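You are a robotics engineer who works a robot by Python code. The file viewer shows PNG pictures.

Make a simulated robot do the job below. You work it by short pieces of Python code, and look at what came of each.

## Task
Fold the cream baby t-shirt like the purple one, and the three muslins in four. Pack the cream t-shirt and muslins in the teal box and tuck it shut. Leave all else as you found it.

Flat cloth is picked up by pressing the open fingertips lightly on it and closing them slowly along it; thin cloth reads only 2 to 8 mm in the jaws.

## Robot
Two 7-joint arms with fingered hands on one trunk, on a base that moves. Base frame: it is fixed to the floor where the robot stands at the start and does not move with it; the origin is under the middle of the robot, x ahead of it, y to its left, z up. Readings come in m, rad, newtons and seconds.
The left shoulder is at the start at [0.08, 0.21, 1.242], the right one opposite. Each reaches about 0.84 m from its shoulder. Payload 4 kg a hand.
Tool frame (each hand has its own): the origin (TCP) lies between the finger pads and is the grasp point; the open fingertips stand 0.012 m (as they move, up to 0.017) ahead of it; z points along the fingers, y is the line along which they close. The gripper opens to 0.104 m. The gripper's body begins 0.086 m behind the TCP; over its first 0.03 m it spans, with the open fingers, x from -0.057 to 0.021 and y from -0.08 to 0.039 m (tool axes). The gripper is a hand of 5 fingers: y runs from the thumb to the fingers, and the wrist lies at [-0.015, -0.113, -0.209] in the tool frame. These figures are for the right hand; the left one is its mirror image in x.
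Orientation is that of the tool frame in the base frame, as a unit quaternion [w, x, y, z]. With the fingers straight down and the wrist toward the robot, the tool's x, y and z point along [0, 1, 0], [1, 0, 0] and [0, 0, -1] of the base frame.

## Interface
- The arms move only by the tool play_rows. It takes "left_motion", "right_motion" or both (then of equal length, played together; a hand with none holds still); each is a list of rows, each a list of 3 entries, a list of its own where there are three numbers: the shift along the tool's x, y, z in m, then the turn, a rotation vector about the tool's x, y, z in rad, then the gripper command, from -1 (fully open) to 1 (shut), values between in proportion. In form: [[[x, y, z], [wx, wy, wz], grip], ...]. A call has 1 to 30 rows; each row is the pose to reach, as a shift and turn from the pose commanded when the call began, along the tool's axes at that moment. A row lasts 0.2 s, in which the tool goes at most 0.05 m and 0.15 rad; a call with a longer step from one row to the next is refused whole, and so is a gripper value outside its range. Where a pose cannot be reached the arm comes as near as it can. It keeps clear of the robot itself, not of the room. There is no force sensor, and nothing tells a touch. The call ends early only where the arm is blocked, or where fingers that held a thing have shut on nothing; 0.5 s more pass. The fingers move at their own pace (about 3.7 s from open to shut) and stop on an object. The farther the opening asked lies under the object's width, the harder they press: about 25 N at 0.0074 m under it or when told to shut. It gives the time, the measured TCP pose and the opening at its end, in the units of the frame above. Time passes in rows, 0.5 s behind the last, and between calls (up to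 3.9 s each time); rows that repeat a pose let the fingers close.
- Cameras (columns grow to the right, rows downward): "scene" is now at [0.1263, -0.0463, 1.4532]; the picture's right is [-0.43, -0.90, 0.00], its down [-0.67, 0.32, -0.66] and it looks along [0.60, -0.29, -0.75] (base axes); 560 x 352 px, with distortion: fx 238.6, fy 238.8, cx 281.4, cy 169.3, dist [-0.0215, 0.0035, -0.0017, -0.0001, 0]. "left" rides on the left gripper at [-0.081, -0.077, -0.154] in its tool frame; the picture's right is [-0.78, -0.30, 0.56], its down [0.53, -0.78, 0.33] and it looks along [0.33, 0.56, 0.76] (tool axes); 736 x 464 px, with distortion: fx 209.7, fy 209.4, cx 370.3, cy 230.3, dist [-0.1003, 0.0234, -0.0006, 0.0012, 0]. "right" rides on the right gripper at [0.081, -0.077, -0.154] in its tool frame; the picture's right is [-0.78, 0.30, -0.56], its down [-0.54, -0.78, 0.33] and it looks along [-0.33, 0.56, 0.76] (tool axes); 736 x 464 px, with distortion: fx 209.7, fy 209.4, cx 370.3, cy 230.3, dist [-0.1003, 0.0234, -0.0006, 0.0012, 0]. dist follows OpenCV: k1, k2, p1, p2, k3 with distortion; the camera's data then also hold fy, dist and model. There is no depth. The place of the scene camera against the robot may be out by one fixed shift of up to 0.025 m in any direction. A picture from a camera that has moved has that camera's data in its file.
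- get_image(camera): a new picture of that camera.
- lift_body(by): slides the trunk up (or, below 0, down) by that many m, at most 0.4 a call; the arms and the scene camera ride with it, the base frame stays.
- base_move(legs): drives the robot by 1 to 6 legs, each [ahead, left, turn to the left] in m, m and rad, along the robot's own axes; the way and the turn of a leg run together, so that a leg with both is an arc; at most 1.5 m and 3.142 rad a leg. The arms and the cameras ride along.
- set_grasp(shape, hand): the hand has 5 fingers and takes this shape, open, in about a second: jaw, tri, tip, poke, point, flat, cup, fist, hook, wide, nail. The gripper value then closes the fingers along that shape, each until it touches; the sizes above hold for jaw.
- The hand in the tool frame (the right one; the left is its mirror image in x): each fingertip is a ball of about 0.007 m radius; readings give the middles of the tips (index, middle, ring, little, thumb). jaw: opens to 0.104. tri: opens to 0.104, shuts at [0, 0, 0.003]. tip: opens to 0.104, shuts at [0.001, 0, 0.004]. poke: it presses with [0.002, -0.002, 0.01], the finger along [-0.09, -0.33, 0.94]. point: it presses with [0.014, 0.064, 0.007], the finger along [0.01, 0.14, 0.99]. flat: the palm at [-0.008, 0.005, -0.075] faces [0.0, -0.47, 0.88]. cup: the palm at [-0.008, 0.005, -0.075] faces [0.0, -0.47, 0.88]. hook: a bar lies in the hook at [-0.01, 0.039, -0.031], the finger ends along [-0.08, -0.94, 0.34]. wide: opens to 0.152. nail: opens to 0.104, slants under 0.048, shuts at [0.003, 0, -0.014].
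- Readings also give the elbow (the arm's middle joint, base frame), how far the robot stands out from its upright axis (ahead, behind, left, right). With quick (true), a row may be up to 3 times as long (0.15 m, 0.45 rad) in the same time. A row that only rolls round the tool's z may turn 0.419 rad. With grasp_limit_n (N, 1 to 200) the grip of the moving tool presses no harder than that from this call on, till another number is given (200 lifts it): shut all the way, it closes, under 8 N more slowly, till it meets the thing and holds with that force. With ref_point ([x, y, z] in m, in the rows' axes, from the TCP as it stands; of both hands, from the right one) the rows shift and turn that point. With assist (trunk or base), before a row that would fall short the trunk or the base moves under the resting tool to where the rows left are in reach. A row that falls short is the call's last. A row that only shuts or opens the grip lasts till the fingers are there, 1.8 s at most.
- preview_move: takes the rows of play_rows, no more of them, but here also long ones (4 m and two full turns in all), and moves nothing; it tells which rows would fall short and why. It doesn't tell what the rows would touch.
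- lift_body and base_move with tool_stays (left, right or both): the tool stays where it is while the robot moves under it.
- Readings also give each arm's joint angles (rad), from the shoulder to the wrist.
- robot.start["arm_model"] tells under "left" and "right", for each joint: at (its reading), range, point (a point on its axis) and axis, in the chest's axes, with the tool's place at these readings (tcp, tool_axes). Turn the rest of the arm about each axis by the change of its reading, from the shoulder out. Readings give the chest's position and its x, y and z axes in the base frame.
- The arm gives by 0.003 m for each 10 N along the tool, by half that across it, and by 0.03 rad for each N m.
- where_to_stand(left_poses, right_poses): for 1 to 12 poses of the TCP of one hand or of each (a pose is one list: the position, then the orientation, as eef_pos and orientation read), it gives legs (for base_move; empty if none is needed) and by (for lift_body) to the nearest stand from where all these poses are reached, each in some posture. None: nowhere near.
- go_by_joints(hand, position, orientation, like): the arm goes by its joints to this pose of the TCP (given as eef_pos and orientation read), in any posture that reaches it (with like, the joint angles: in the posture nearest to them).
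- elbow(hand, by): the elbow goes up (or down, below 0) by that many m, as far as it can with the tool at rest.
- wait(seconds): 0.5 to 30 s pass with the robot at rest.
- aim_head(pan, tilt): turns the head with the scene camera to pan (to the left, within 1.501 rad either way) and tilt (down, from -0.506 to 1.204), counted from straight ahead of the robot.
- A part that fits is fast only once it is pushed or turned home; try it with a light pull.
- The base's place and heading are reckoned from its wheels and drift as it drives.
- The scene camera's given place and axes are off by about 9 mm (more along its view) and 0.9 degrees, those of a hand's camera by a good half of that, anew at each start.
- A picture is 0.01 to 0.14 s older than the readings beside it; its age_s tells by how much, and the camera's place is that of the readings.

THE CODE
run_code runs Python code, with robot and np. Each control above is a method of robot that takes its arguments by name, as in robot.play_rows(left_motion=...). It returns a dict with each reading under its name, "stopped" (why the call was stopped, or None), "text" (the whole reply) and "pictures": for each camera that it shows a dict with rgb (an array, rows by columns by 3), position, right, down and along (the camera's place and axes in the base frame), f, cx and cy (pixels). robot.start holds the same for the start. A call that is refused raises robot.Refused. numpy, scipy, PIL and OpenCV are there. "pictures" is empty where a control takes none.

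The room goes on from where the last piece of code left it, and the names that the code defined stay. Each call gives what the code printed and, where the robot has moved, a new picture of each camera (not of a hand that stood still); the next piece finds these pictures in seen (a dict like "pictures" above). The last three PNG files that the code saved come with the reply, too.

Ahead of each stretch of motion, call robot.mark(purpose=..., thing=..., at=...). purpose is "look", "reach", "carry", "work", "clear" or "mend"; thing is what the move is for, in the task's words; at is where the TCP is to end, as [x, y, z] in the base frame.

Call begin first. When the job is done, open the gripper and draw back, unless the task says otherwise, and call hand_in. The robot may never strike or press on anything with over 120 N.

Request:
begin()

```text
The code runs in /workdir/runs/start0.
time: 0.0
left_eef_pos: [0.5447, 0.0203, 1.0227]
left_orientation: [-0.001, 0.707, 0.707, 0.0]
left_finger_gap: 0.1038
left_shape: jaw
left_fingertips: [[-0.0064, 0.0582, 0.0028], [0.0113, 0.0591, 0.0043], [0.0275, 0.0603, 0.0003], [0.0428, 0.0573, -0.0189], [0.0004, -0.0583, 0.0028]]
left_joint angles: [-0.384, 0.752, -0.11, 1.597, -0.215, -1.758, 0.382]
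left_elbow: [0.257, 0.141, 1.009]
right_eef_pos: [0.3168, -0.3246, 0.9931]
right_orientation: [-0.001, 0.707, 0.707, 0.0]
right_finger_gap: 0.1038
right_shape: jaw
right_fingertips: [[0.0063, 0.0582, 0.0037], [-0.0108, 0.0582, 0.004], [-0.0278, 0.0588, -0.0003], [-0.0424, 0.0571, -0.0189], [0.0004, -0.0587, 0.0019]]
right_joint angles: [1.751, 0.274, -1.005, 2.396, 0.67, -1.897, -0.269]
right_elbow: [0.051, -0.277, 0.951]
trunk travel left (down, up): [-0.617, 0.223]
robot x, y, heading: [0.0004, 0.0023, 0.002]
stands out: [0.62, 0.27, 0.29, 0.39]
chest position: [0.0024, -0.0011, 1.2421]
chest axes: [[1.0, 0.0, -0.002], [0.0, 1.0, 0.0009], [0.002, -0.0009, 1.0]]
head pan, tilt: [-0.449, 0.841]
at 0 s; pictures: scene, right, left
```

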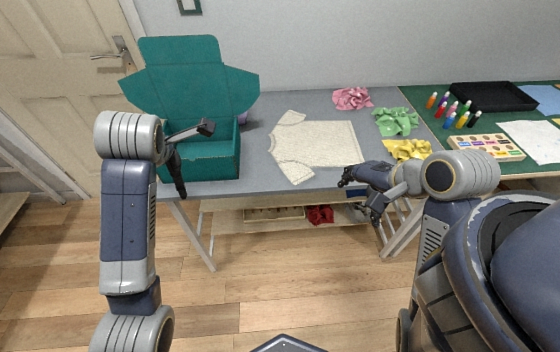

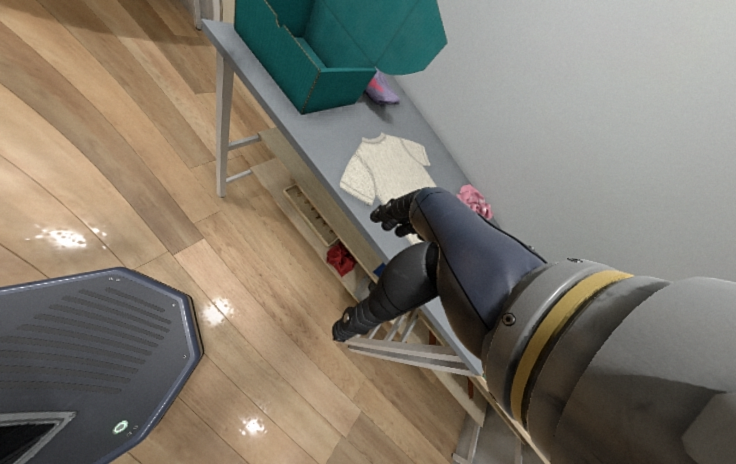

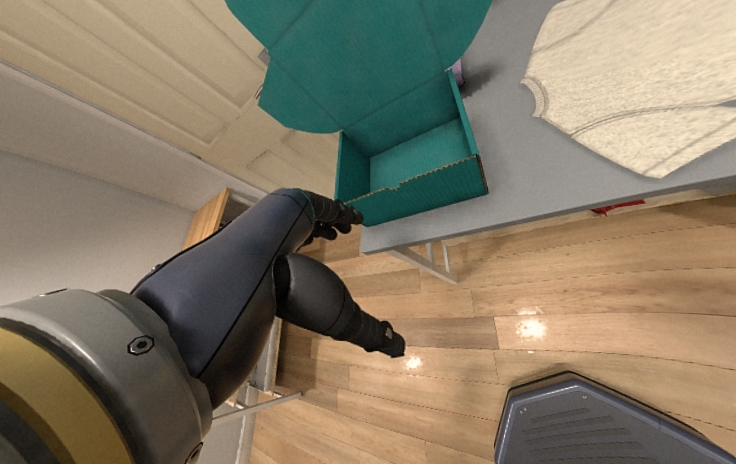

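```python
import numpy as np, cv2, json
from PIL import Image
s=robot.start
print(s.keys())
print(s['text'] if 'text' in s else '')
print(s['arm_model'])
for k,p in s['pictures'].items():
    print(k,{a:b for a,b in p.items() if a!='rgb'})
im=Image.fromarray(s['pictures']['scene']['rgb']); im.resize((1680,1056),Image.LANCZOS).save('scene_big.png')
im=Image.fromarray(s['pictures']['right']['rgb']); im.crop((180,0,560,300)).resize((1520,1200),Image.LANCZOS).save('r_big.png')
im=Image.fromarray(s['pictures']['left']['rgb']); im.crop((200,0,736,300)).resize((1608,900),Image.LANCZOS).save('l_big.png')
print([m for m in dir(robot) if not m.startswith('_')])
```

```text
dict_keys(['stopped', 'text', 'time', 'left_eef_pos', 'left_orientation', 'left_finger_gap', 'left_shape', 'left_fingertips', 'left_joint angles', 'left_elbow', 'right_eef_pos', 'right_orientation', 'right_finger_gap', 'right_shape', 'right_fingertips', 'right_joint angles', 'right_elbow', 'trunk travel left (down, up)', 'robot x, y, heading', 'stands out', 'chest position', 'chest axes', 'head pan, tilt', 'pictures', 'arm_model'])
time: 0.0
left_eef_pos: [0.5447, 0.0203, 1.0227]
left_orientation: [-0.001, 0.707, 0.707, 0.0]
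left_finger_gap: 0.1038
left_shape: jaw
left_fingertips: [[-0.0064, 0.0582, 0.0028], [0.0113, 0.0591, 0.0043], [0.0275, 0.0603, 0.0003], [0.0428, 0.0573, -0.0189], [0.0004, -0.0583, 0.0028]]
left_joint angles: [-0.384, 0.752, -0.11, 1.597, -0.215, -1.758, 0.382]
left_elbow: [0.257, 0.141, 1.009]
right_eef_pos: [0.3168, -0.3246, 0.9931]
right_orientation: [-0.001, 0.707, 0.707, 0.0]
right_finger_gap: 0.1038
right_shape: jaw
right_fingertips: [[0.0063, 0.0582, 0.0037], [-0.0108, 0.0582, 0.004], [-0.0278, 0.0588, -0.0003], [-0.0424, 0.0571, -0.0189], [0.0004, -0.0587, 0.0019]]
right_joint angles: [1.751, 0.274, -1.005, 2.396, 0.67, -1.897, -0.269]
right_elbow: [0.051, -0.277, 0.951]
trunk travel left (down, up): [-0.617, 0.223]
robot x, y, heading: [0.0004, 0.0023, 0.002]
stands out: [0.62, 0.27, 0.29, 0.39]
chest position: [0.0024, -0.0011, 1.2421]
chest axes: [[1.0, 0.0, -0.002], [0.0, 1.0, 0.0009], [0.002, -0.0009, 1.0]]
head pan, tilt: [-0.449, 0.841]
{'left': {'at': [-0.38327, 0.75154, -0.10978, 1.59715, -0.21433, -1.75772, 0.38188], 'range': [[-1.8675, 1.8675], [-1.15192, 2.16421], [-2.56563, 2.56563], [0.03491, 2.56563], [-2.86234, 2.86234], [-2.00713, 2.00713], [-3.00197, 3.00197]], 'point': [[0.0774, 0.2111, 0.0701], [0.0776, 0.2111, 0.0001], [0.1347, 0.188, -0.0656], [0.2553, 0.1417, -0.2323], [0.3013, 0.1119, -0.151], [0.4266, 0.0373, -0.0084], [0.4689, 0.0373, -0.0641]], 'axis': [[-0.002, 0.0009, 1.0], [-0.374, -0.9274, 0.0001], [-0.6346, 0.2559, 0.7292], [-0.4458, -0.892, -0.0748], [-0.6144, 0.3657, -0.6991], [-0.2971, -0.9281, -0.2244], [-0.604, 0.0006, 0.797]], 'slides': [False, False, False, False, False, False, False], 'tcp': [0.5407, 0.0222, -0.2173], 'tool_axes': [[0.0001, 1.0, -0.0007], [1.0, -0.0001, 0.0027], [0.0027, -0.0007, -1.0]]}, 'right': {'at': [1.75091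, 0.27454, -1.00479, 2.39634, 0.67021, -1.89717, -0.26826], 'range': [[-1.8675, 1.8675], [-1.15192, 2.16421], [-2.56563, 2.56563], [0.03491, 2.56563], [-2.86234, 2.86234], [-2.00713, 2.00713], [-3.00197, 3.00197]], 'point': [[0.0774, -0.2089, 0.0704], [0.0776, -0.2089, 0.0004], [0.0734, -0.233, -0.0862], [0.0488, -0.276, -0.2912], [0.0899, -0.2867, -0.2029], [0.199, -0.3378, -0.0382], [0.2412, -0.3378, -0.094]], 'axis': [[0.002, -0.0009, -1.0], [-0.9838, 0.1792, -0.0021], [-0.0467, -0.2676, -0.9624], [-0.6736, -0.703, 0.2281], [0.5345, -0.2502, 0.8073], [-0.2109, -0.9644, -0.1593], [0.6038, -0.0004, -0.7972]], 'slides': [False, False, False, False, False, False, False], 'tcp': [0.3129, -0.3229, -0.2471], 'tool_axes': [[-0.0005, 1.0, -0.0008], [1.0, 0.0005, 0.0024], [0.0024, -0.0008, -1.0]]}}
scene {'position': array([ 0.1263, -0.0463,  1.4532]), 'right': array([-4.337e-01, -9.010e-01,  1.000e-04]), 'down': array([-0.6732,  0.324 , -0.6647]), 'along': array([ 0.5989, -0.2883, -0.7471]), 'f': 238.6, 'cx': 281.4, 'cy': 169.3, 'fy': 238.8, 'dist': array([-0.0215,  0.0035, -0.0017, -0.0001,  0.    ]), 'model': 'radial', 'age_s': 0.025}
right {'position': array([ 0.2395, -0.2454,  1.1478]), 'right': array([ 0.2973, -0.7765,  0.5556]), 'down': array([-0.777 , -0.535 , -0.3318]), 'along': array([ 0.5549, -0.333 , -0.7624]), 'f': 209.7, 'cx': 370.3, 'cy': 230.3, 'fy': 209.4, 'dist': array([-0.1003,  0.0234, -0.0006,  0.0012,  0.    ]), 'model': 'radial', 'age_s': 0.051}
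left {'position': array([ 0.4677, -0.061 ,  1.1775]), 'right': array([-0.2968, -0.7757, -0.5569]), 'down': array([-0.7773,  0.535 , -0.3309]), 'along': array([ 0.5547,  0.3346, -0.7618]), 'f': 209.7, 'cx': 370.3, 'cy': 230.3, 'fy': 209.4, 'dist': array([-0.1003,  0.0234, -0.0006,  0.0012,  0.    ]), 'model': 'radial', 'age_s': 0.024}
['Refused', 'start']
at 0 s; pictures: scene_big.png, r_big.png, l_big.png
```

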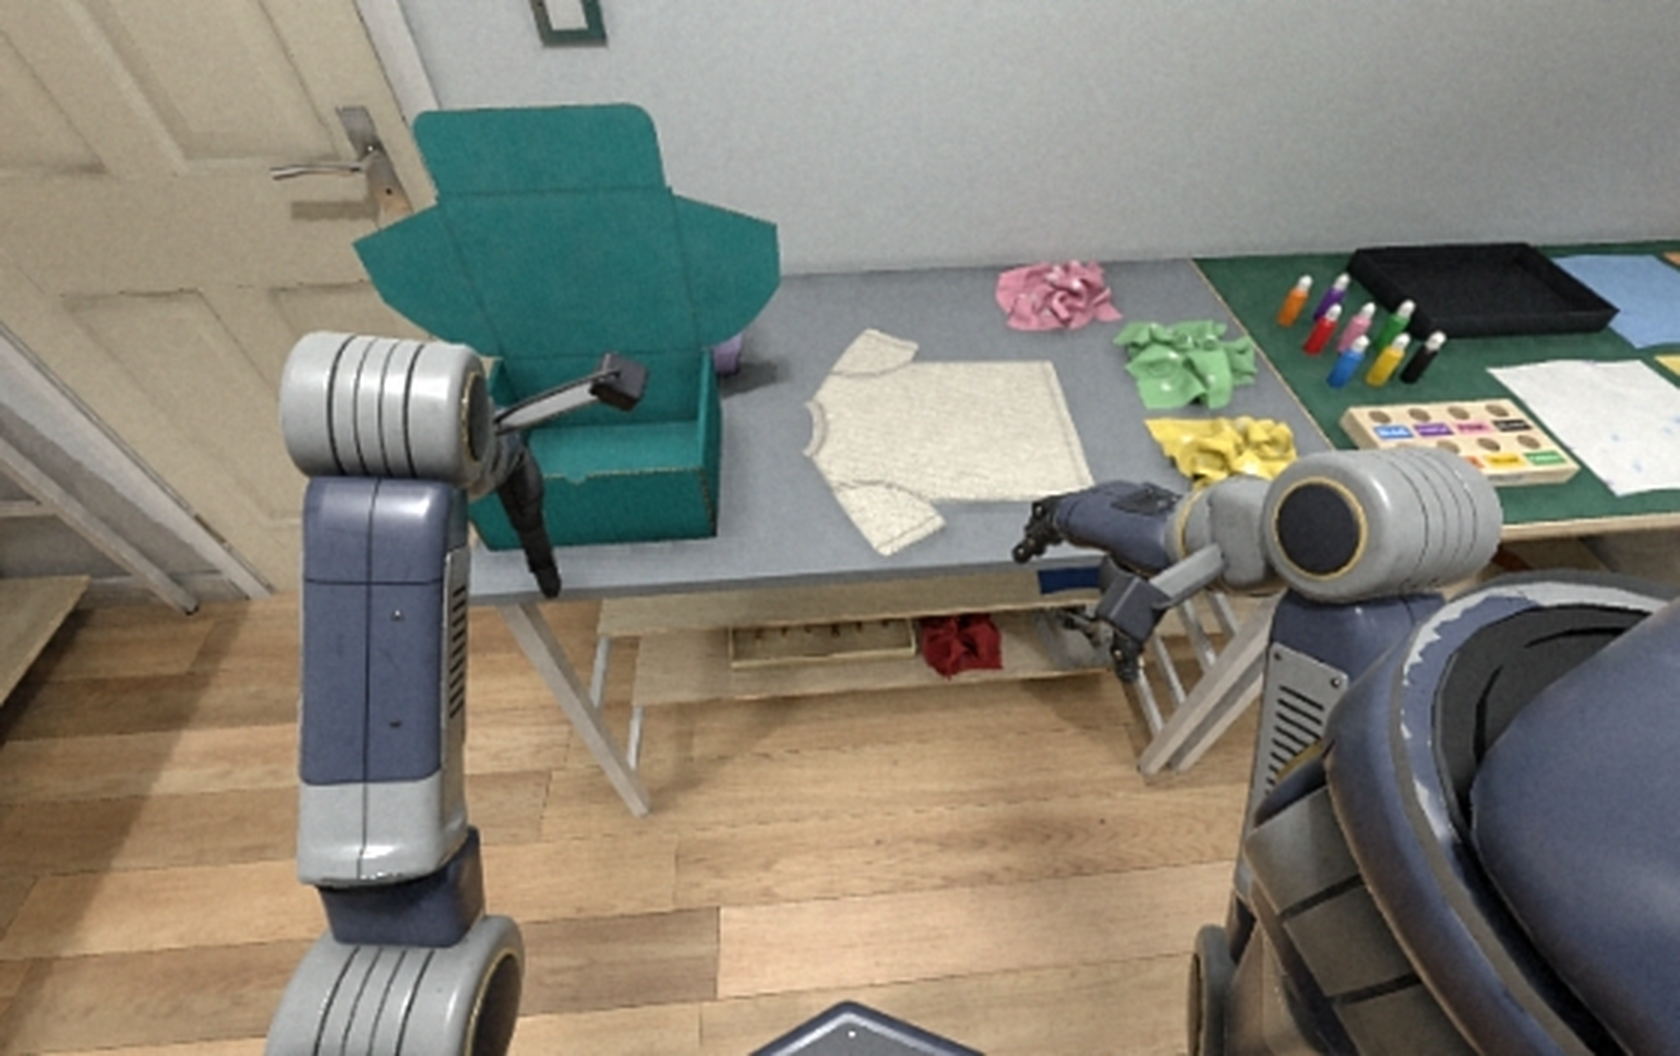

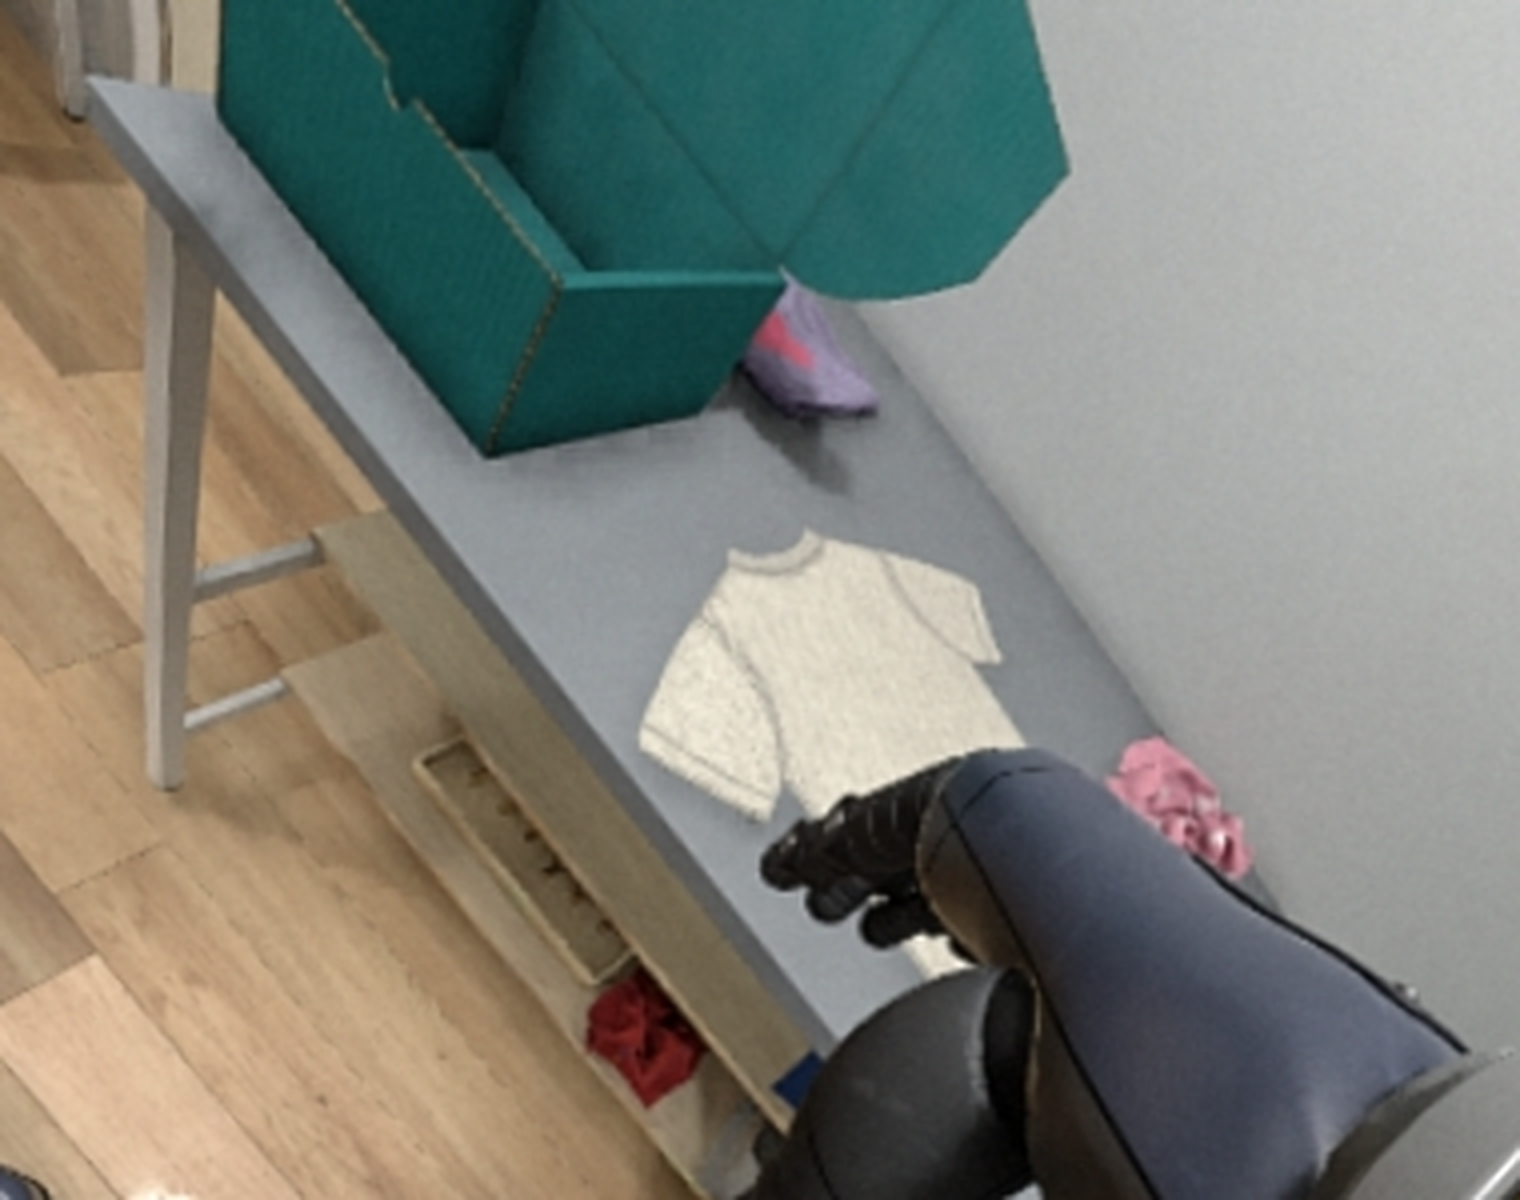

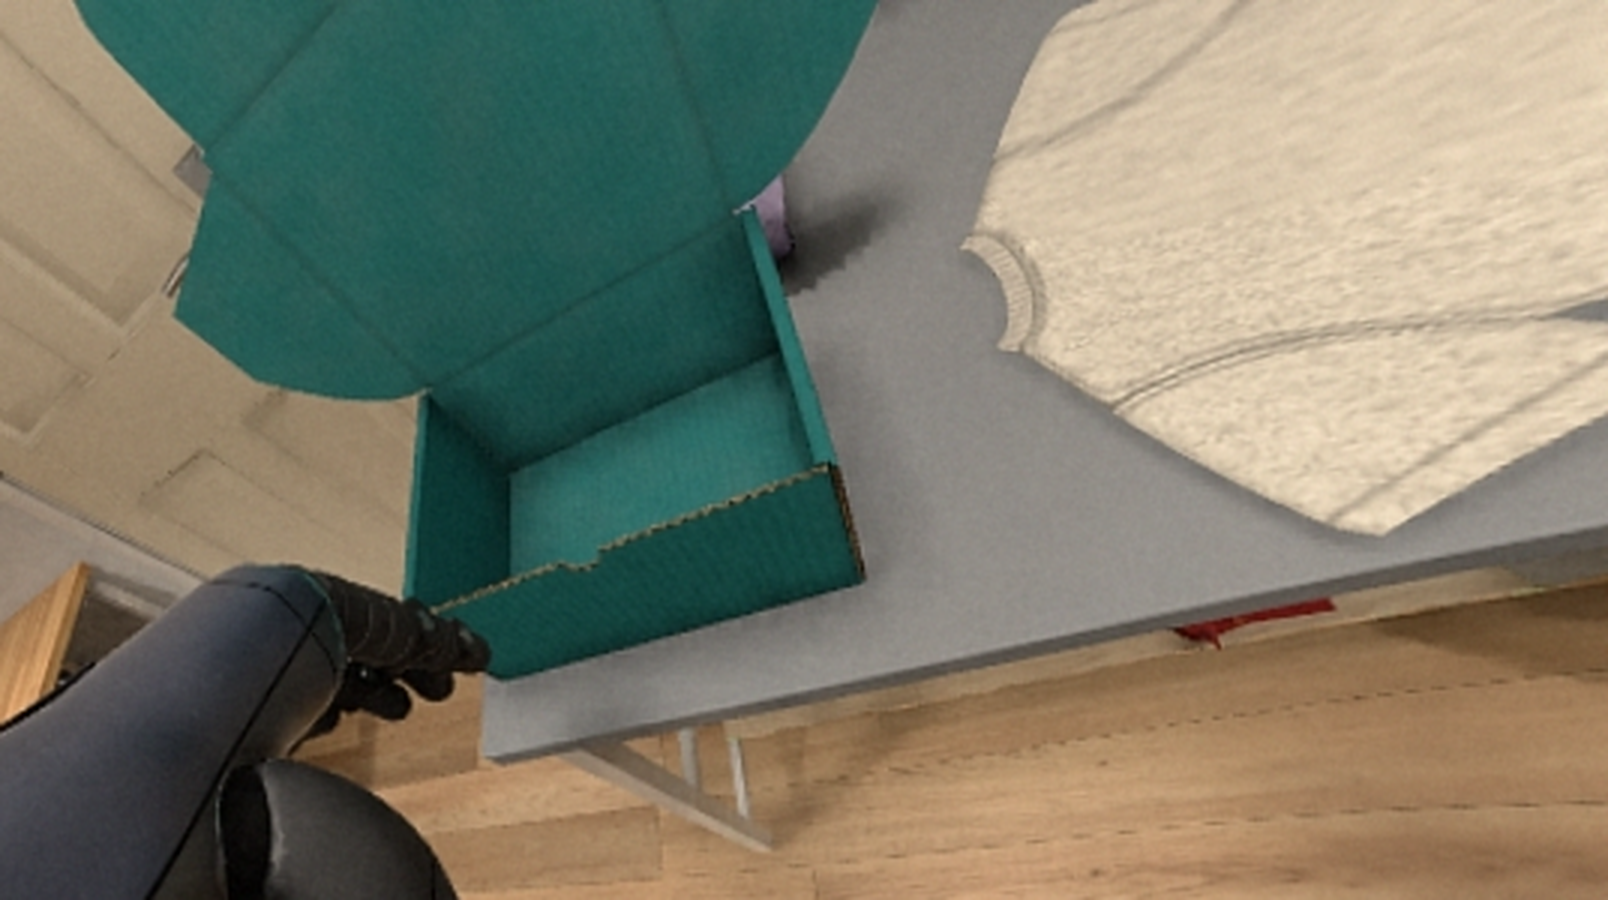

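```python
from scipy.spatial.transform import Rotation as Rot
def K(p): return np.array([[p['f'],0,p['cx']],[0,p['fy'],p['cy']],[0,0,1.]])
def Rc(p):
    R=np.array([p['right'],p['down'],p['along']]).T
    u,_,vt=np.linalg.svd(R); return u@vt
def undist(p,uv):
    uv=np.array(uv,float).reshape(-1,1,2)
    return cv2.undistortPointsIter(uv,K(p),np.array(p['dist'],float),None,None,(cv2.TERM_CRITERIA_COUNT|cv2.TERM_CRITERIA_EPS,100,1e-9)).reshape(-1,2)
def ray(p,uv):
    n=undist(p,uv)[0]; d=Rc(p)@np.array([n[0],n[1],1.]); return np.array(p['position']),d/np.linalg.norm(d)
def onz(p,uv,z):
    o,d=ray(p,uv); return o+d*(z-o[2])/d[2]
def proj(p,P):
    P=np.array(P,float).reshape(-1,3); c=(P-p['position'])@Rc(p)
    x=c[:,0]/c[:,2]; y=c[:,1]/c[:,2]; k1,k2,p1,p2,k3=p['dist']; r2=x*x+y*y
    f=1+k1*r2+k2*r2*r2+k3*r2**3
    xd=x*f+2*p1*x*y+p2*(r2+2*x*x); yd=y*f+p1*(r2+2*y*y)+2*p2*x*y
    uv=np.stack([p['f']*xd+p['cx'],p['fy']*yd+p['cy']],1); uv[c[:,2]<=0.01]=-1e4
    return uv
def tri(*obs):
    A=np.zeros((3,3));b=np.zeros(3);rs=[]
    for p,uv in obs:
        o,d=ray(p,uv);M=np.eye(3)-np.outer(d,d);A+=M;b+=M@o;rs.append((o,M))
    X=np.linalg.solve(A,b); return X,[round(float(np.linalg.norm(M@(X-o))),4) for o,M in rs]
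np.set_printoptions(precision=4,suppress=True,linewidth=160)
S0=s['pictures']; sc,rr,ll=S0['scene'],S0['right'],S0['left']
def fs(u,v): return ((u+.5)/3-.5,(v+.5)/3-.5)
def fr(u,v): return (180+(u+.5)/4-.5,(v+.5)/4-.5)
def fl(u,v): return (200+(u+.5)/3-.5,(v+.5)/3-.5)
pts={'sleeve near tip':(fs(886,556),fr(641,745),fl(1383,535)),
'neck near':(fs(806,455),fr(729,551),fl(1000,349)),
'neck far':(fs(806,403),fr(808,530),fl(962,247)),
'box FR bottom':(fs(716,537),fr(491,457),fl(863,580)),
'box FR top':(fs(703,467),fr(561,279),fl(832,464)),
'box BR top':(fs(712,349),fr(783,272),fl(752,208)),
'box FL bottom':(fs(492,550),fr(220,118),fl(503,680)),
'table FL':(None,fr(88,76),fl(484,755)),
'wing R tip':(fs(777,225),fr(1070,170),None),
'wing L tip':(fs(354,243),None,fl(175,316)),
'lid top L':(fs(437,203),None,fl(207,158)),
}
for k,v in pts.items():
    print(k,*tri(*[(p,uv) for p,uv in zip((sc,rr,ll),v) if uv is not None]))
```

```text
sleeve near tip [ 0.5409 -0.2959  0.8186] [0.0096, 0.0107, 0.0014]
neck near [ 0.7419 -0.2852  0.8039] [0.0093, 0.0127, 0.0038]
neck far [ 0.8354 -0.3278  0.8011] [0.0115, 0.0152, 0.0055]
box FR bottom [ 0.6623 -0.1378  0.803 ] [0.009, 0.0079, 0.0015]
box FR top [ 0.6613 -0.1373  0.9175] [0.0102, 0.0102, 0.001]
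box BR top [ 0.854  -0.2101  0.9171] [0.0111, 0.0149, 0.004]
box FL bottom [0.7609 0.1059 0.7971] [0.0104, 0.0082, 0.004]
table FL [0.7195 0.1564 0.7815] [0.0001, 0.0001]
wing R tip [ 0.8536 -0.304   1.06  ] [0.0095, 0.0095]
wing L tip [0.9714 0.1155 1.0842] [0.0045, 0.0045]
lid top L [0.9312 0.0189 1.1263] [0.0011, 0.0011]
at 0 s; pictures: none, as the robot has not moved
```

```python
def ortho(p,z,cx,cy,th,w,h,res=0.001,grid=0.05,name=None):
    # table-aligned view: image right = -left axis, image up = ahead axis of heading th ; centre (cx,cy) in base frame
    W=int(w/res);H=int(h/res)
    a=np.array([np.cos(th),np.sin(th),0]);l=np.array([-np.sin(th),np.cos(th),0])
    uu,vv=np.meshgrid(np.arange(W),np.arange(H))
    P=np.array([cx,cy,z])+((H/2-vv)*res)[...,None]*a+((W/2-uu)*res)[...,None]*l
    uv=proj(p,P.reshape(-1,3)).reshape(H,W,2).astype(np.float32)
    im=cv2.remap(p['rgb'],uv[...,0],uv[...,1],cv2.INTER_CUBIC)
    if name: Image.fromarray(im).save(name)
    return im
th=-0.39
im=ortho(sc,0.80,0.70,-0.42,th,1.6,0.9,name='o1.png')
im=ortho(ll,0.80,0.70,-0.42,th,1.6,0.9,name='o2.png')
im=ortho(rr,0.80,0.70,-0.42,th,1.6,0.9,name='o3.png')
```

```text
at 0 s; pictures: o1.png, o2.png, o3.png
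```

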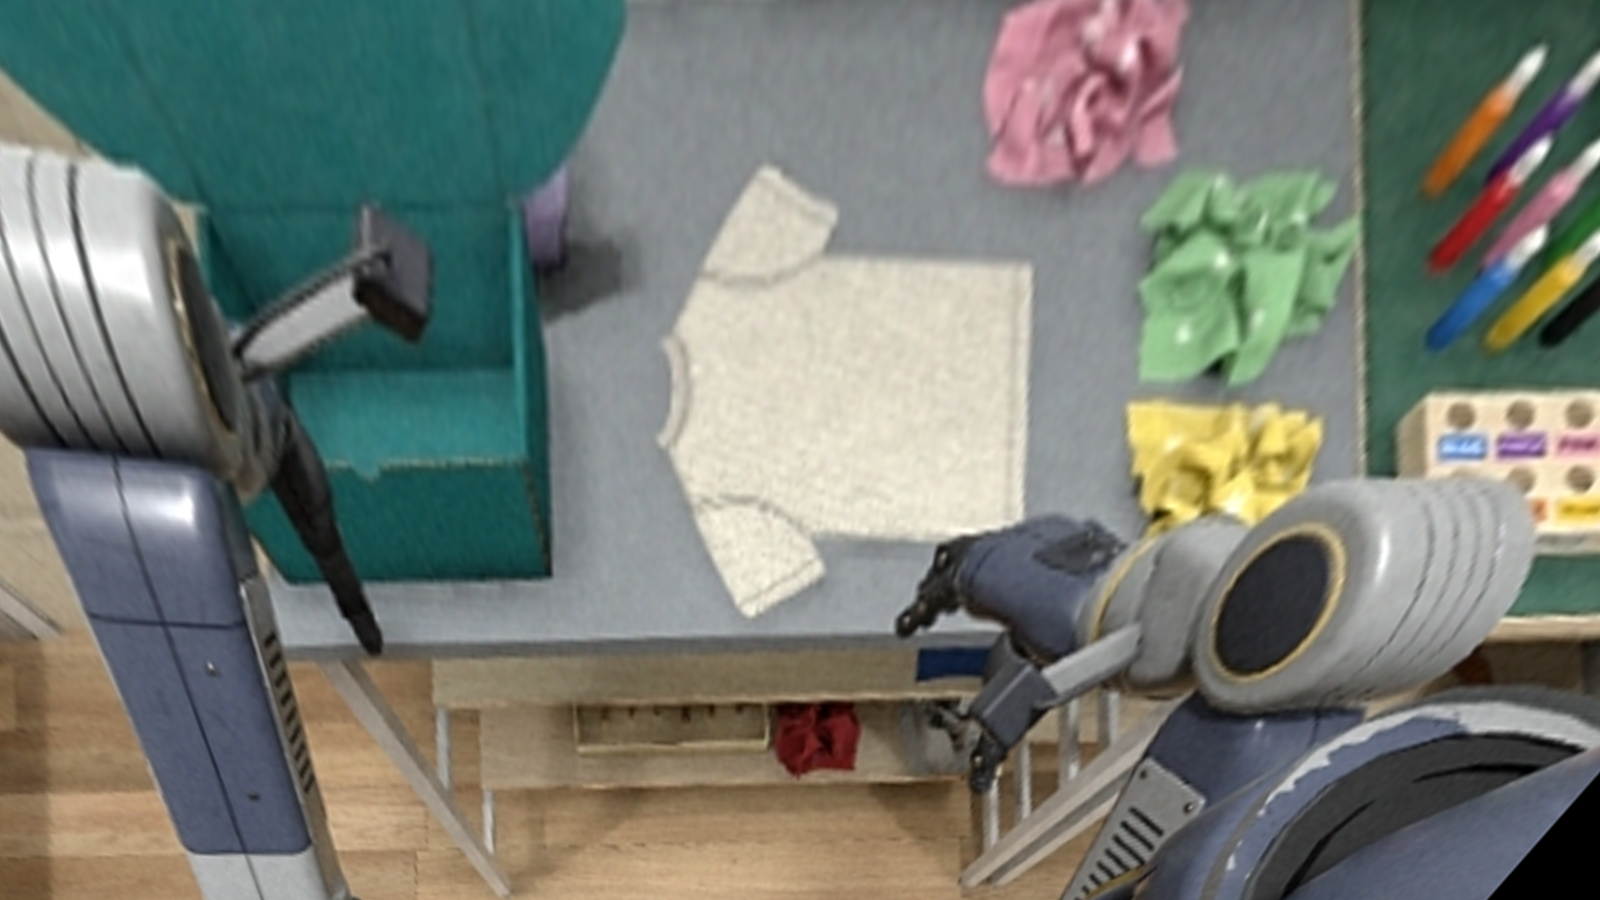

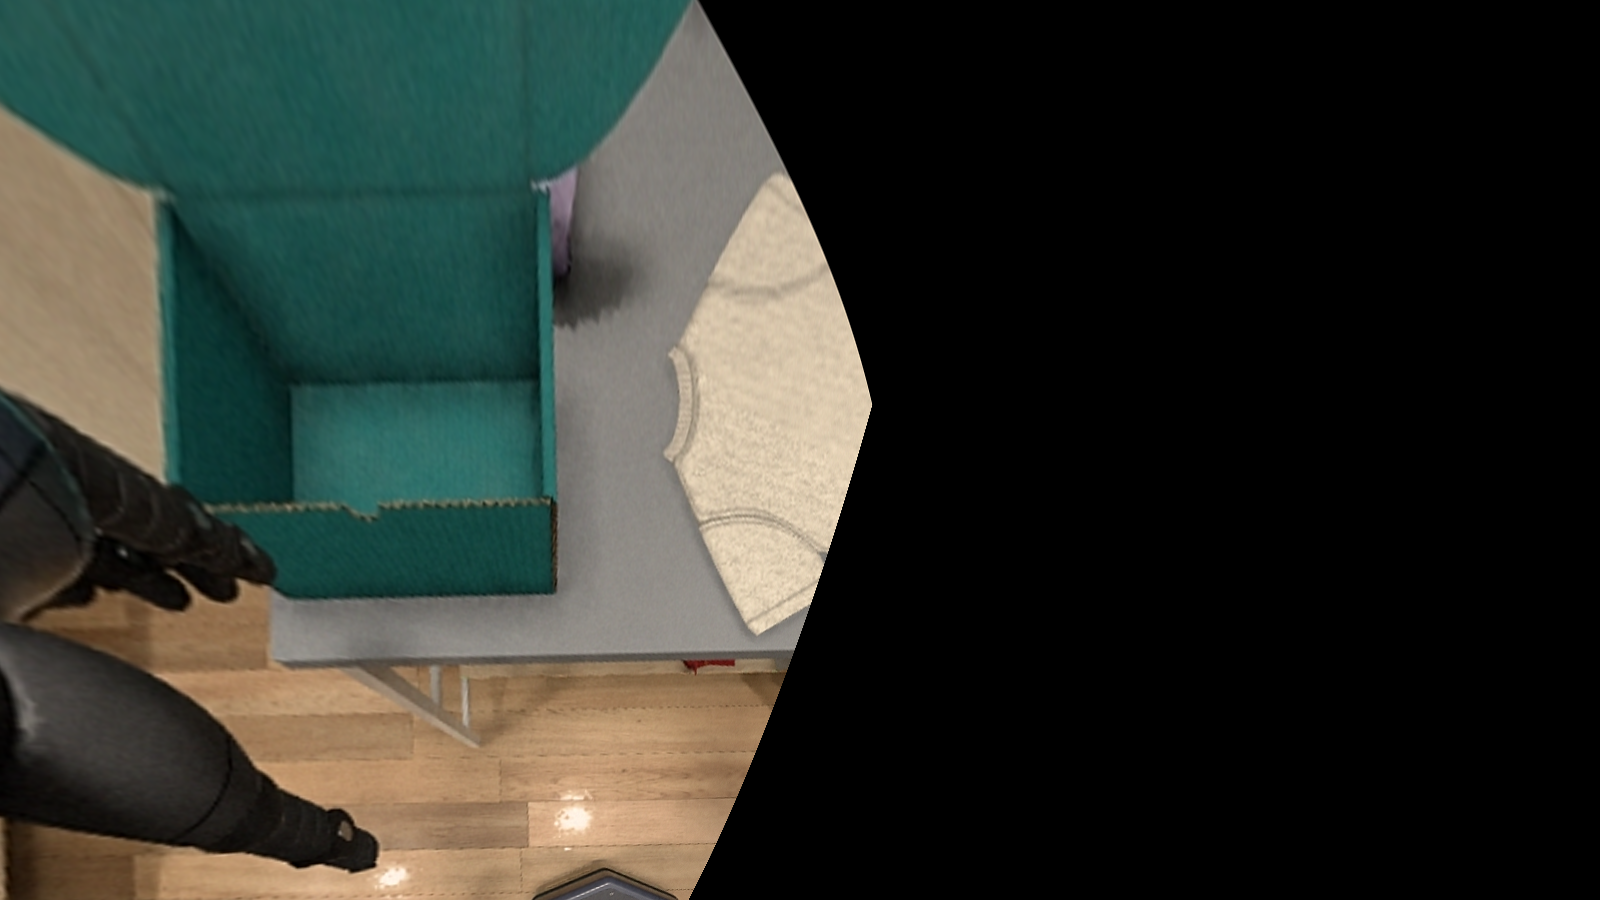

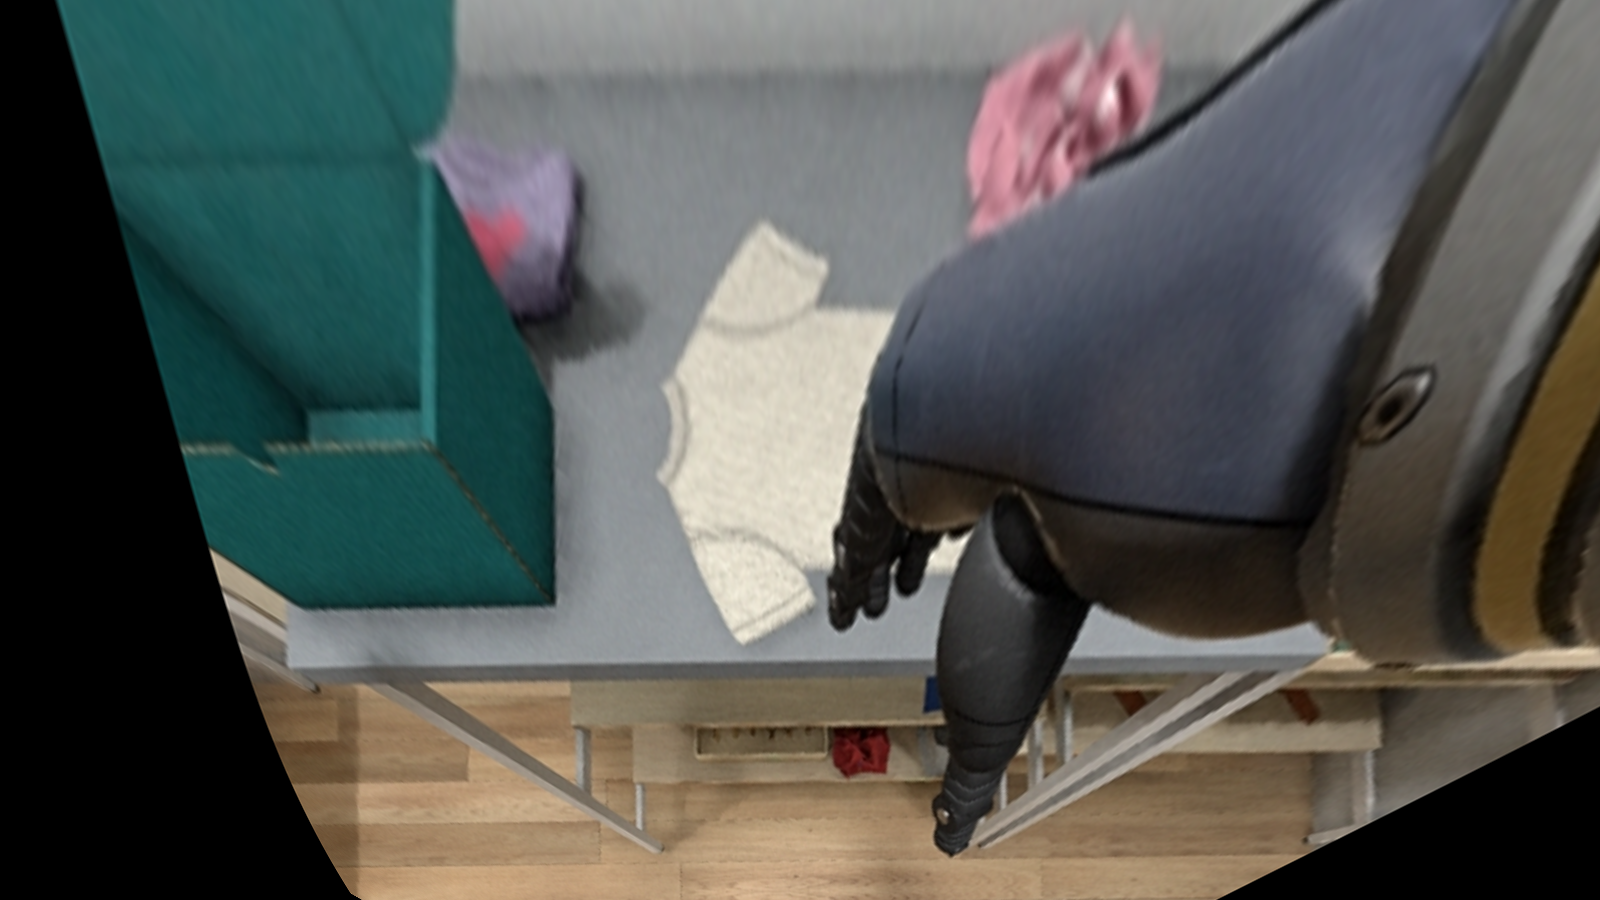

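```python
TH=-0.39
def toT(P,th=None):
    th=TH if th is None else th
    P=np.array(P,float);c,s_=np.cos(th),np.sin(th)
    return np.stack([c*P[...,0]+s_*P[...,1],-s_*P[...,0]+c*P[...,1],P[...,2]],-1)
def toB(P,th=None):
    th=TH if th is None else th
    return toT(P,-th)
pts={'upper shelf FL':(fs(597,636),fr(316,535),None),
'lower shelf FL':(fs(632,709),fr(286,673),None),
'leg foot':(fs(642,812),fr(165,788),fl(768,848)),
'base nose R':(fs(849,1002),(190,298),(572,372)),
'base nose L':(None,(123,267),(511,389)),
}
for k,v in pts.items():
    X,e=tri(*[(p,uv) for p,uv in zip((sc,rr,ll),v) if uv is not None]); print(k,X,toT(X),e)
for z in (0.15,0.2,0.25,0.3): print(z,onz(sc,fs(849,1002),z),onz(rr,(203,352),z),onz(rr,(190,298),z),onz(rr,(123,267),z),onz(ll,(572,372),z),onz(ll,(511,389),z))
AM=s['arm_model']
def fk(hand,q):
    m=AM[hand];R=np.eye(3);t=np.zeros(3);pts=[];axs=[]
    for i in range(7):
        p=np.array(m['point'][i]);a=np.array(m['axis'][i]);a=a/np.linalg.norm(a)
        pts.append(R@p+t);axs.append(R@a)
        Ri=Rot.from_rotvec(a*(q[i]-m['at'][i])).as_matrix()
        t=t+R@(p-Ri@p);R=R@Ri
    return R@np.array(m['tcp'])+t,R@np.array(m['tool_axes']).T,np.array(pts),np.array(axs)
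for h in('left','right'):
    print(fk(h,s[h+'_joint angles']))
```

```text
upper shelf FL [0.896  0.0589 0.3798] [0.8063 0.3952 0.3798] [0.0095, 0.0095]
lower shelf FL [0.8845 0.0569 0.1296] [0.7964 0.3889 0.1296] [0.0059, 0.0059]
leg foot [0.719  0.1005 0.0173] [0.6268 0.3664 0.0173] [0.0135, 0.0135, 0.0021]
base nose R [ 0.2521 -0.113   0.2133] [ 0.2761 -0.0087  0.2133] [0.0048, 0.0113, 0.0066]
base nose L [0.2547 0.0869 0.2356] [0.2025 0.1772 0.2356] [0.0154, 0.0154]
0.15 [ 0.263  -0.1187  0.15  ] [ 0.1017 -0.2411  0.15  ] [ 0.2419 -0.0992  0.15  ] [0.2442 0.1308 0.15  ] [ 0.2447 -0.1188  0.15  ] [0.248  0.0886 0.15  ]
0.2 [ 0.2577 -0.1159  0.2   ] [ 0.1086 -0.2413  0.2   ] [ 0.2418 -0.1065  0.2   ] [0.244 0.112 0.2  ] [ 0.2555 -0.116   0.2   ] [0.2587 0.0813 0.2   ]
0.25 [ 0.2525 -0.1131  0.25  ] [ 0.1155 -0.2415  0.25  ] [ 0.2417 -0.1138  0.25  ] [0.2438 0.0931 0.25  ] [ 0.2664 -0.1132  0.25  ] [0.2694 0.074  0.25  ]
0.3 [ 0.2473 -0.1103  0.3   ] [ 0.1224 -0.2418  0.3   ] [ 0.2415 -0.1211  0.3   ] [0.2435 0.0743 0.3   ] [ 0.2772 -0.1104  0.3   ] [0.2801 0.0667 0.3   ]
(array([ 0.5406,  0.0219, -0.2171]), array([[ 0.0004,  1.    ,  0.003 ],
       [ 1.    , -0.0004, -0.0002],
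       [-0.0002,  0.003 , -1.    ]]), array([[ 0.0774,  0.2111,  0.0701],
       [ 0.0776,  0.2111,  0.0001],
       [ 0.1347,  0.1879, -0.0656],
       [ 0.2554,  0.1415, -0.2322],
       [ 0.3013,  0.1117, -0.1509],
       [ 0.4265,  0.037 , -0.0083],
       [ 0.4688,  0.037 , -0.0639]]), array([[-0.002 ,  0.0009,  1.    ],
       [-0.3747, -0.9272,  0.0001],
       [-0.6347,  0.2565,  0.7289],
       [-0.4466, -0.8916, -0.075 ],
       [-0.6138,  0.3663, -0.6993],
       [-0.2973, -0.9279, -0.225 ],
       [-0.6043,  0.0004,  0.7968]]))
(array([ 0.3129, -0.3228, -0.2472]), array([[-0.0009,  1.    ,  0.0023],
       [ 1.    ,  0.0009, -0.0006],
       [-0.0006,  0.0023, -1.    ]]), array([[ 0.0774, -0.2089,  0.0704],
       [ 0.0776, -0.2089,  0.0004],
       [ 0.0734, -0.233 , -0.0862],
       [ 0.0488, -0.2758, -0.2912],
       [ 0.0899, -0.2866, -0.203 ],
       [ 0.1991, -0.3378, -0.0383],
       [ 0.2413, -0.3378, -0.0941]]), array([[ 0.002 , -0.0009, -1.    ],
       [-0.9838,  0.1793, -0.0021],
       [-0.0466, -0.2671, -0.9625],
       [-0.6735, -0.7032,  0.2277],
       [ 0.5347, -0.2508,  0.807 ],
       [-0.2111, -0.9643, -0.1599],
       [ 0.6037, -0.    , -0.7972]]))
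at 0 s; pictures: none, as the robot has not moved
```

```python
LOG=[]
def keep(r):
    global cur
    cur=r; 
    if r.get('stopped'): print('STOPPED',r['stopped'])
    return r
cur=s
robot.mark(purpose='reach',thing='cream baby t-shirt',at=list(map(float,toB([0.90,-0.15,1.02]))))
r=keep(robot.base_move(legs=[[0,0,-0.392],[0.35,-0.17,0]]))
print(r['text'])
r=keep(robot.aim_head(pan=0.0,tilt=1.0))
print(r['text'])
```

```text
time: 4.3
left_eef_pos: [0.7723, -0.4886, 1.0228]
left_orientation: [-0.001, 0.832, 0.554, 0.0]
left_finger_gap: 0.1038
left_shape: jaw
left_fingertips: [[-0.0064, 0.0582, 0.0028], [0.0113, 0.0591, 0.0043], [0.0275, 0.0603, 0.0003], [0.0428, 0.0573, -0.0189], [0.0004, -0.0583, 0.0028]]
left_joint angles: [-0.382, 0.752, -0.11, 1.597, -0.215, -1.759, 0.38]
left_elbow: [0.554, -0.267, 1.009]
right_eef_pos: [0.4284, -0.7189, 0.9929]
right_orientation: [-0.002, 0.832, 0.554, 0.0]
right_finger_gap: 0.1038
right_shape: jaw
right_fingertips: [[0.0063, 0.0582, 0.0037], [-0.0108, 0.0582, 0.004], [-0.0278, 0.0588, -0.0003], [-0.0424, 0.0571, -0.0189], [0.0004, -0.0587, 0.0019]]
right_joint angles: [1.752, 0.274, -1.004, 2.396, 0.672, -1.899, -0.269]
right_elbow: [0.202, -0.572, 0.95]
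trunk travel left (down, up): [-0.617, 0.223]
robot x, y, heading: [0.2603, -0.2964, -0.395]
stands out: [0.62, 0.27, 0.29, 0.39]
chest position: [0.264, -0.2992, 1.2421]
chest axes: [[0.9223, -0.3865, -0.002], [0.3865, 0.9223, 0.0009], [0.0015, -0.0016, 1.0]]
head pan, tilt: [-0.449, 0.841]
time: 5.6
left_eef_pos: [0.7724, -0.4885, 1.0225]
left_orientation: [-0.001, 0.832, 0.554, 0.0]
left_finger_gap: 0.1038
left_shape: jaw
left_fingertips: [[-0.0064, 0.0582, 0.0028], [0.0113, 0.0591, 0.0043], [0.0275, 0.0603, 0.0003], [0.0428, 0.0573, -0.0189], [0.0004, -0.0583, 0.0028]]
left_joint angles: [-0.382, 0.75, -0.11, 1.597, -0.215, -1.758, 0.38]
left_elbow: [0.554, -0.267, 1.009]
right_eef_pos: [0.4285, -0.7189, 0.9929]
right_orientation: [-0.001, 0.832, 0.554, 0.0]
right_finger_gap: 0.1038
right_shape: jaw
right_fingertips: [[0.0063, 0.0582, 0.0037], [-0.0108, 0.0582, 0.004], [-0.0278, 0.0588, -0.0003], [-0.0424, 0.0571, -0.0189], [0.0004, -0.0587, 0.0019]]
right_joint angles: [1.752, 0.274, -1.004, 2.396, 0.67, -1.899, -0.269]
right_elbow: [0.202, -0.572, 0.95]
trunk travel left (down, up): [-0.617, 0.223]
robot x, y, heading: [0.2603, -0.2963, -0.395]
stands out: [0.62, 0.27, 0.29, 0.39]
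chest position: [0.2639, -0.2991, 1.2421]
chest axes: [[0.9223, -0.3865, -0.0019], [0.3865, 0.9223, 0.0009], [0.0014, -0.0015, 1.0]]
head pan, tilt: [0.0, 1.0]
at 6 s; pictures: scene, right, left
```

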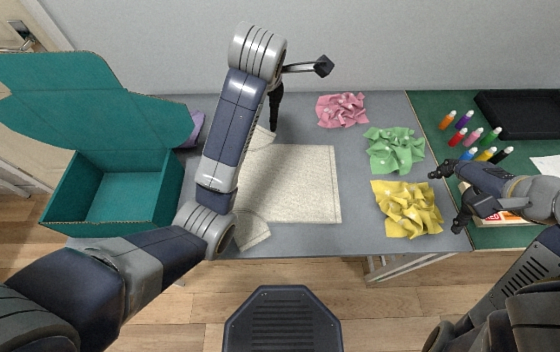

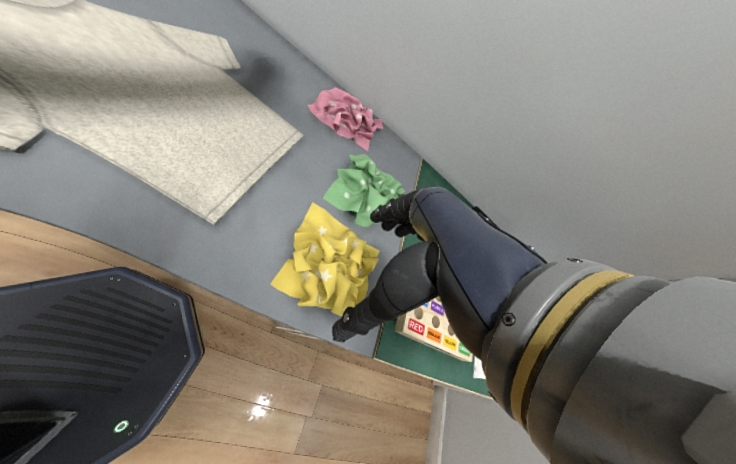

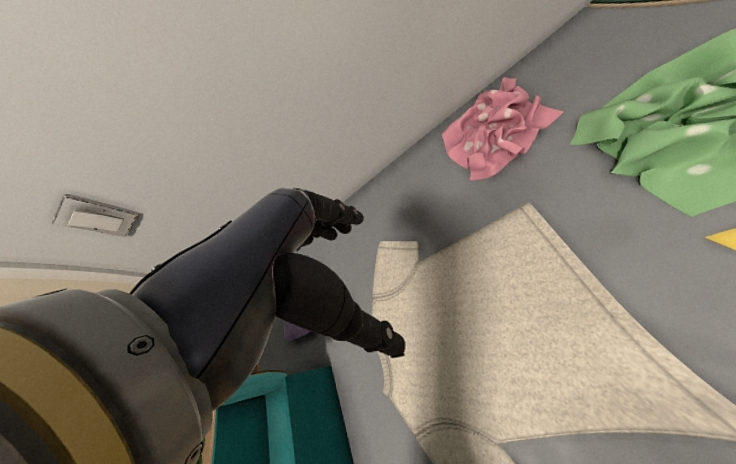

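```python
S1=dict(seen); R1=cur
def big(p,box=None,k=3,name='b.png',ticks=True):
    im=p['rgb']; H,W=im.shape[:2]
    if box is None: box=(0,0,W,H)
    x0,y0,x1,y1=box
    o=np.array(Image.fromarray(im).crop(box).resize((int((x1-x0)*k),int((y1-y0)*k)),Image.LANCZOS))
    if ticks:
        st=20 if k>=4 else 50
        if k>=8: st=10
        for u in range((x0//st+1)*st,x1,st):
            X=int((u-x0+.5)*k); cv2.line(o,(X,0),(X,8),(255,0,0),1); cv2.putText(o,str(u),(X-12,20),0,0.4,(255,0,0),1)
        for v in range((y0//st+1)*st,y1,st):
            Y=int((v-y0+.5)*k); cv2.line(o,(0,Y),(8,Y),(255,0,0),1); cv2.putText(o,str(v),(10,Y+4),0,0.4,(255,0,0),1)
    if name: Image.fromarray(o).save(name)
    return o
big(S1['scene'],(0,40,560,290),3,'a.png');big(S1['right'],(0,0,500,400),3,'b.png');big(S1['left'],(236,0,736,464),3,'c.png')
for k,p in S1.items(): print(k,{a:b for a,b in p.items() if a in('position','right','down','along')})
```

```text
scene {'position': array([ 0.3748, -0.3458,  1.4378]), 'right': array([-0.3873, -0.922 , -0.0009]), 'down': array([-0.777 ,  0.3269, -0.538 ]), 'along': array([ 0.4963, -0.2077, -0.843 ])}
right {'position': array([ 0.3887, -0.6165,  1.1479]), 'right': array([-0.0254, -0.8316,  0.5548]), 'down': array([-0.9236, -0.1928, -0.3313]), 'along': array([ 0.3824, -0.5209, -0.7632])}
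left {'position': array([ 0.6701, -0.5339,  1.1772]), 'right': array([-0.5735, -0.6   , -0.5576]), 'down': array([-0.5103,  0.7942, -0.3299]), 'along': array([ 0.6409,  0.0954, -0.7617])}
at 6 s; pictures: a.png, b.png, c.png
```

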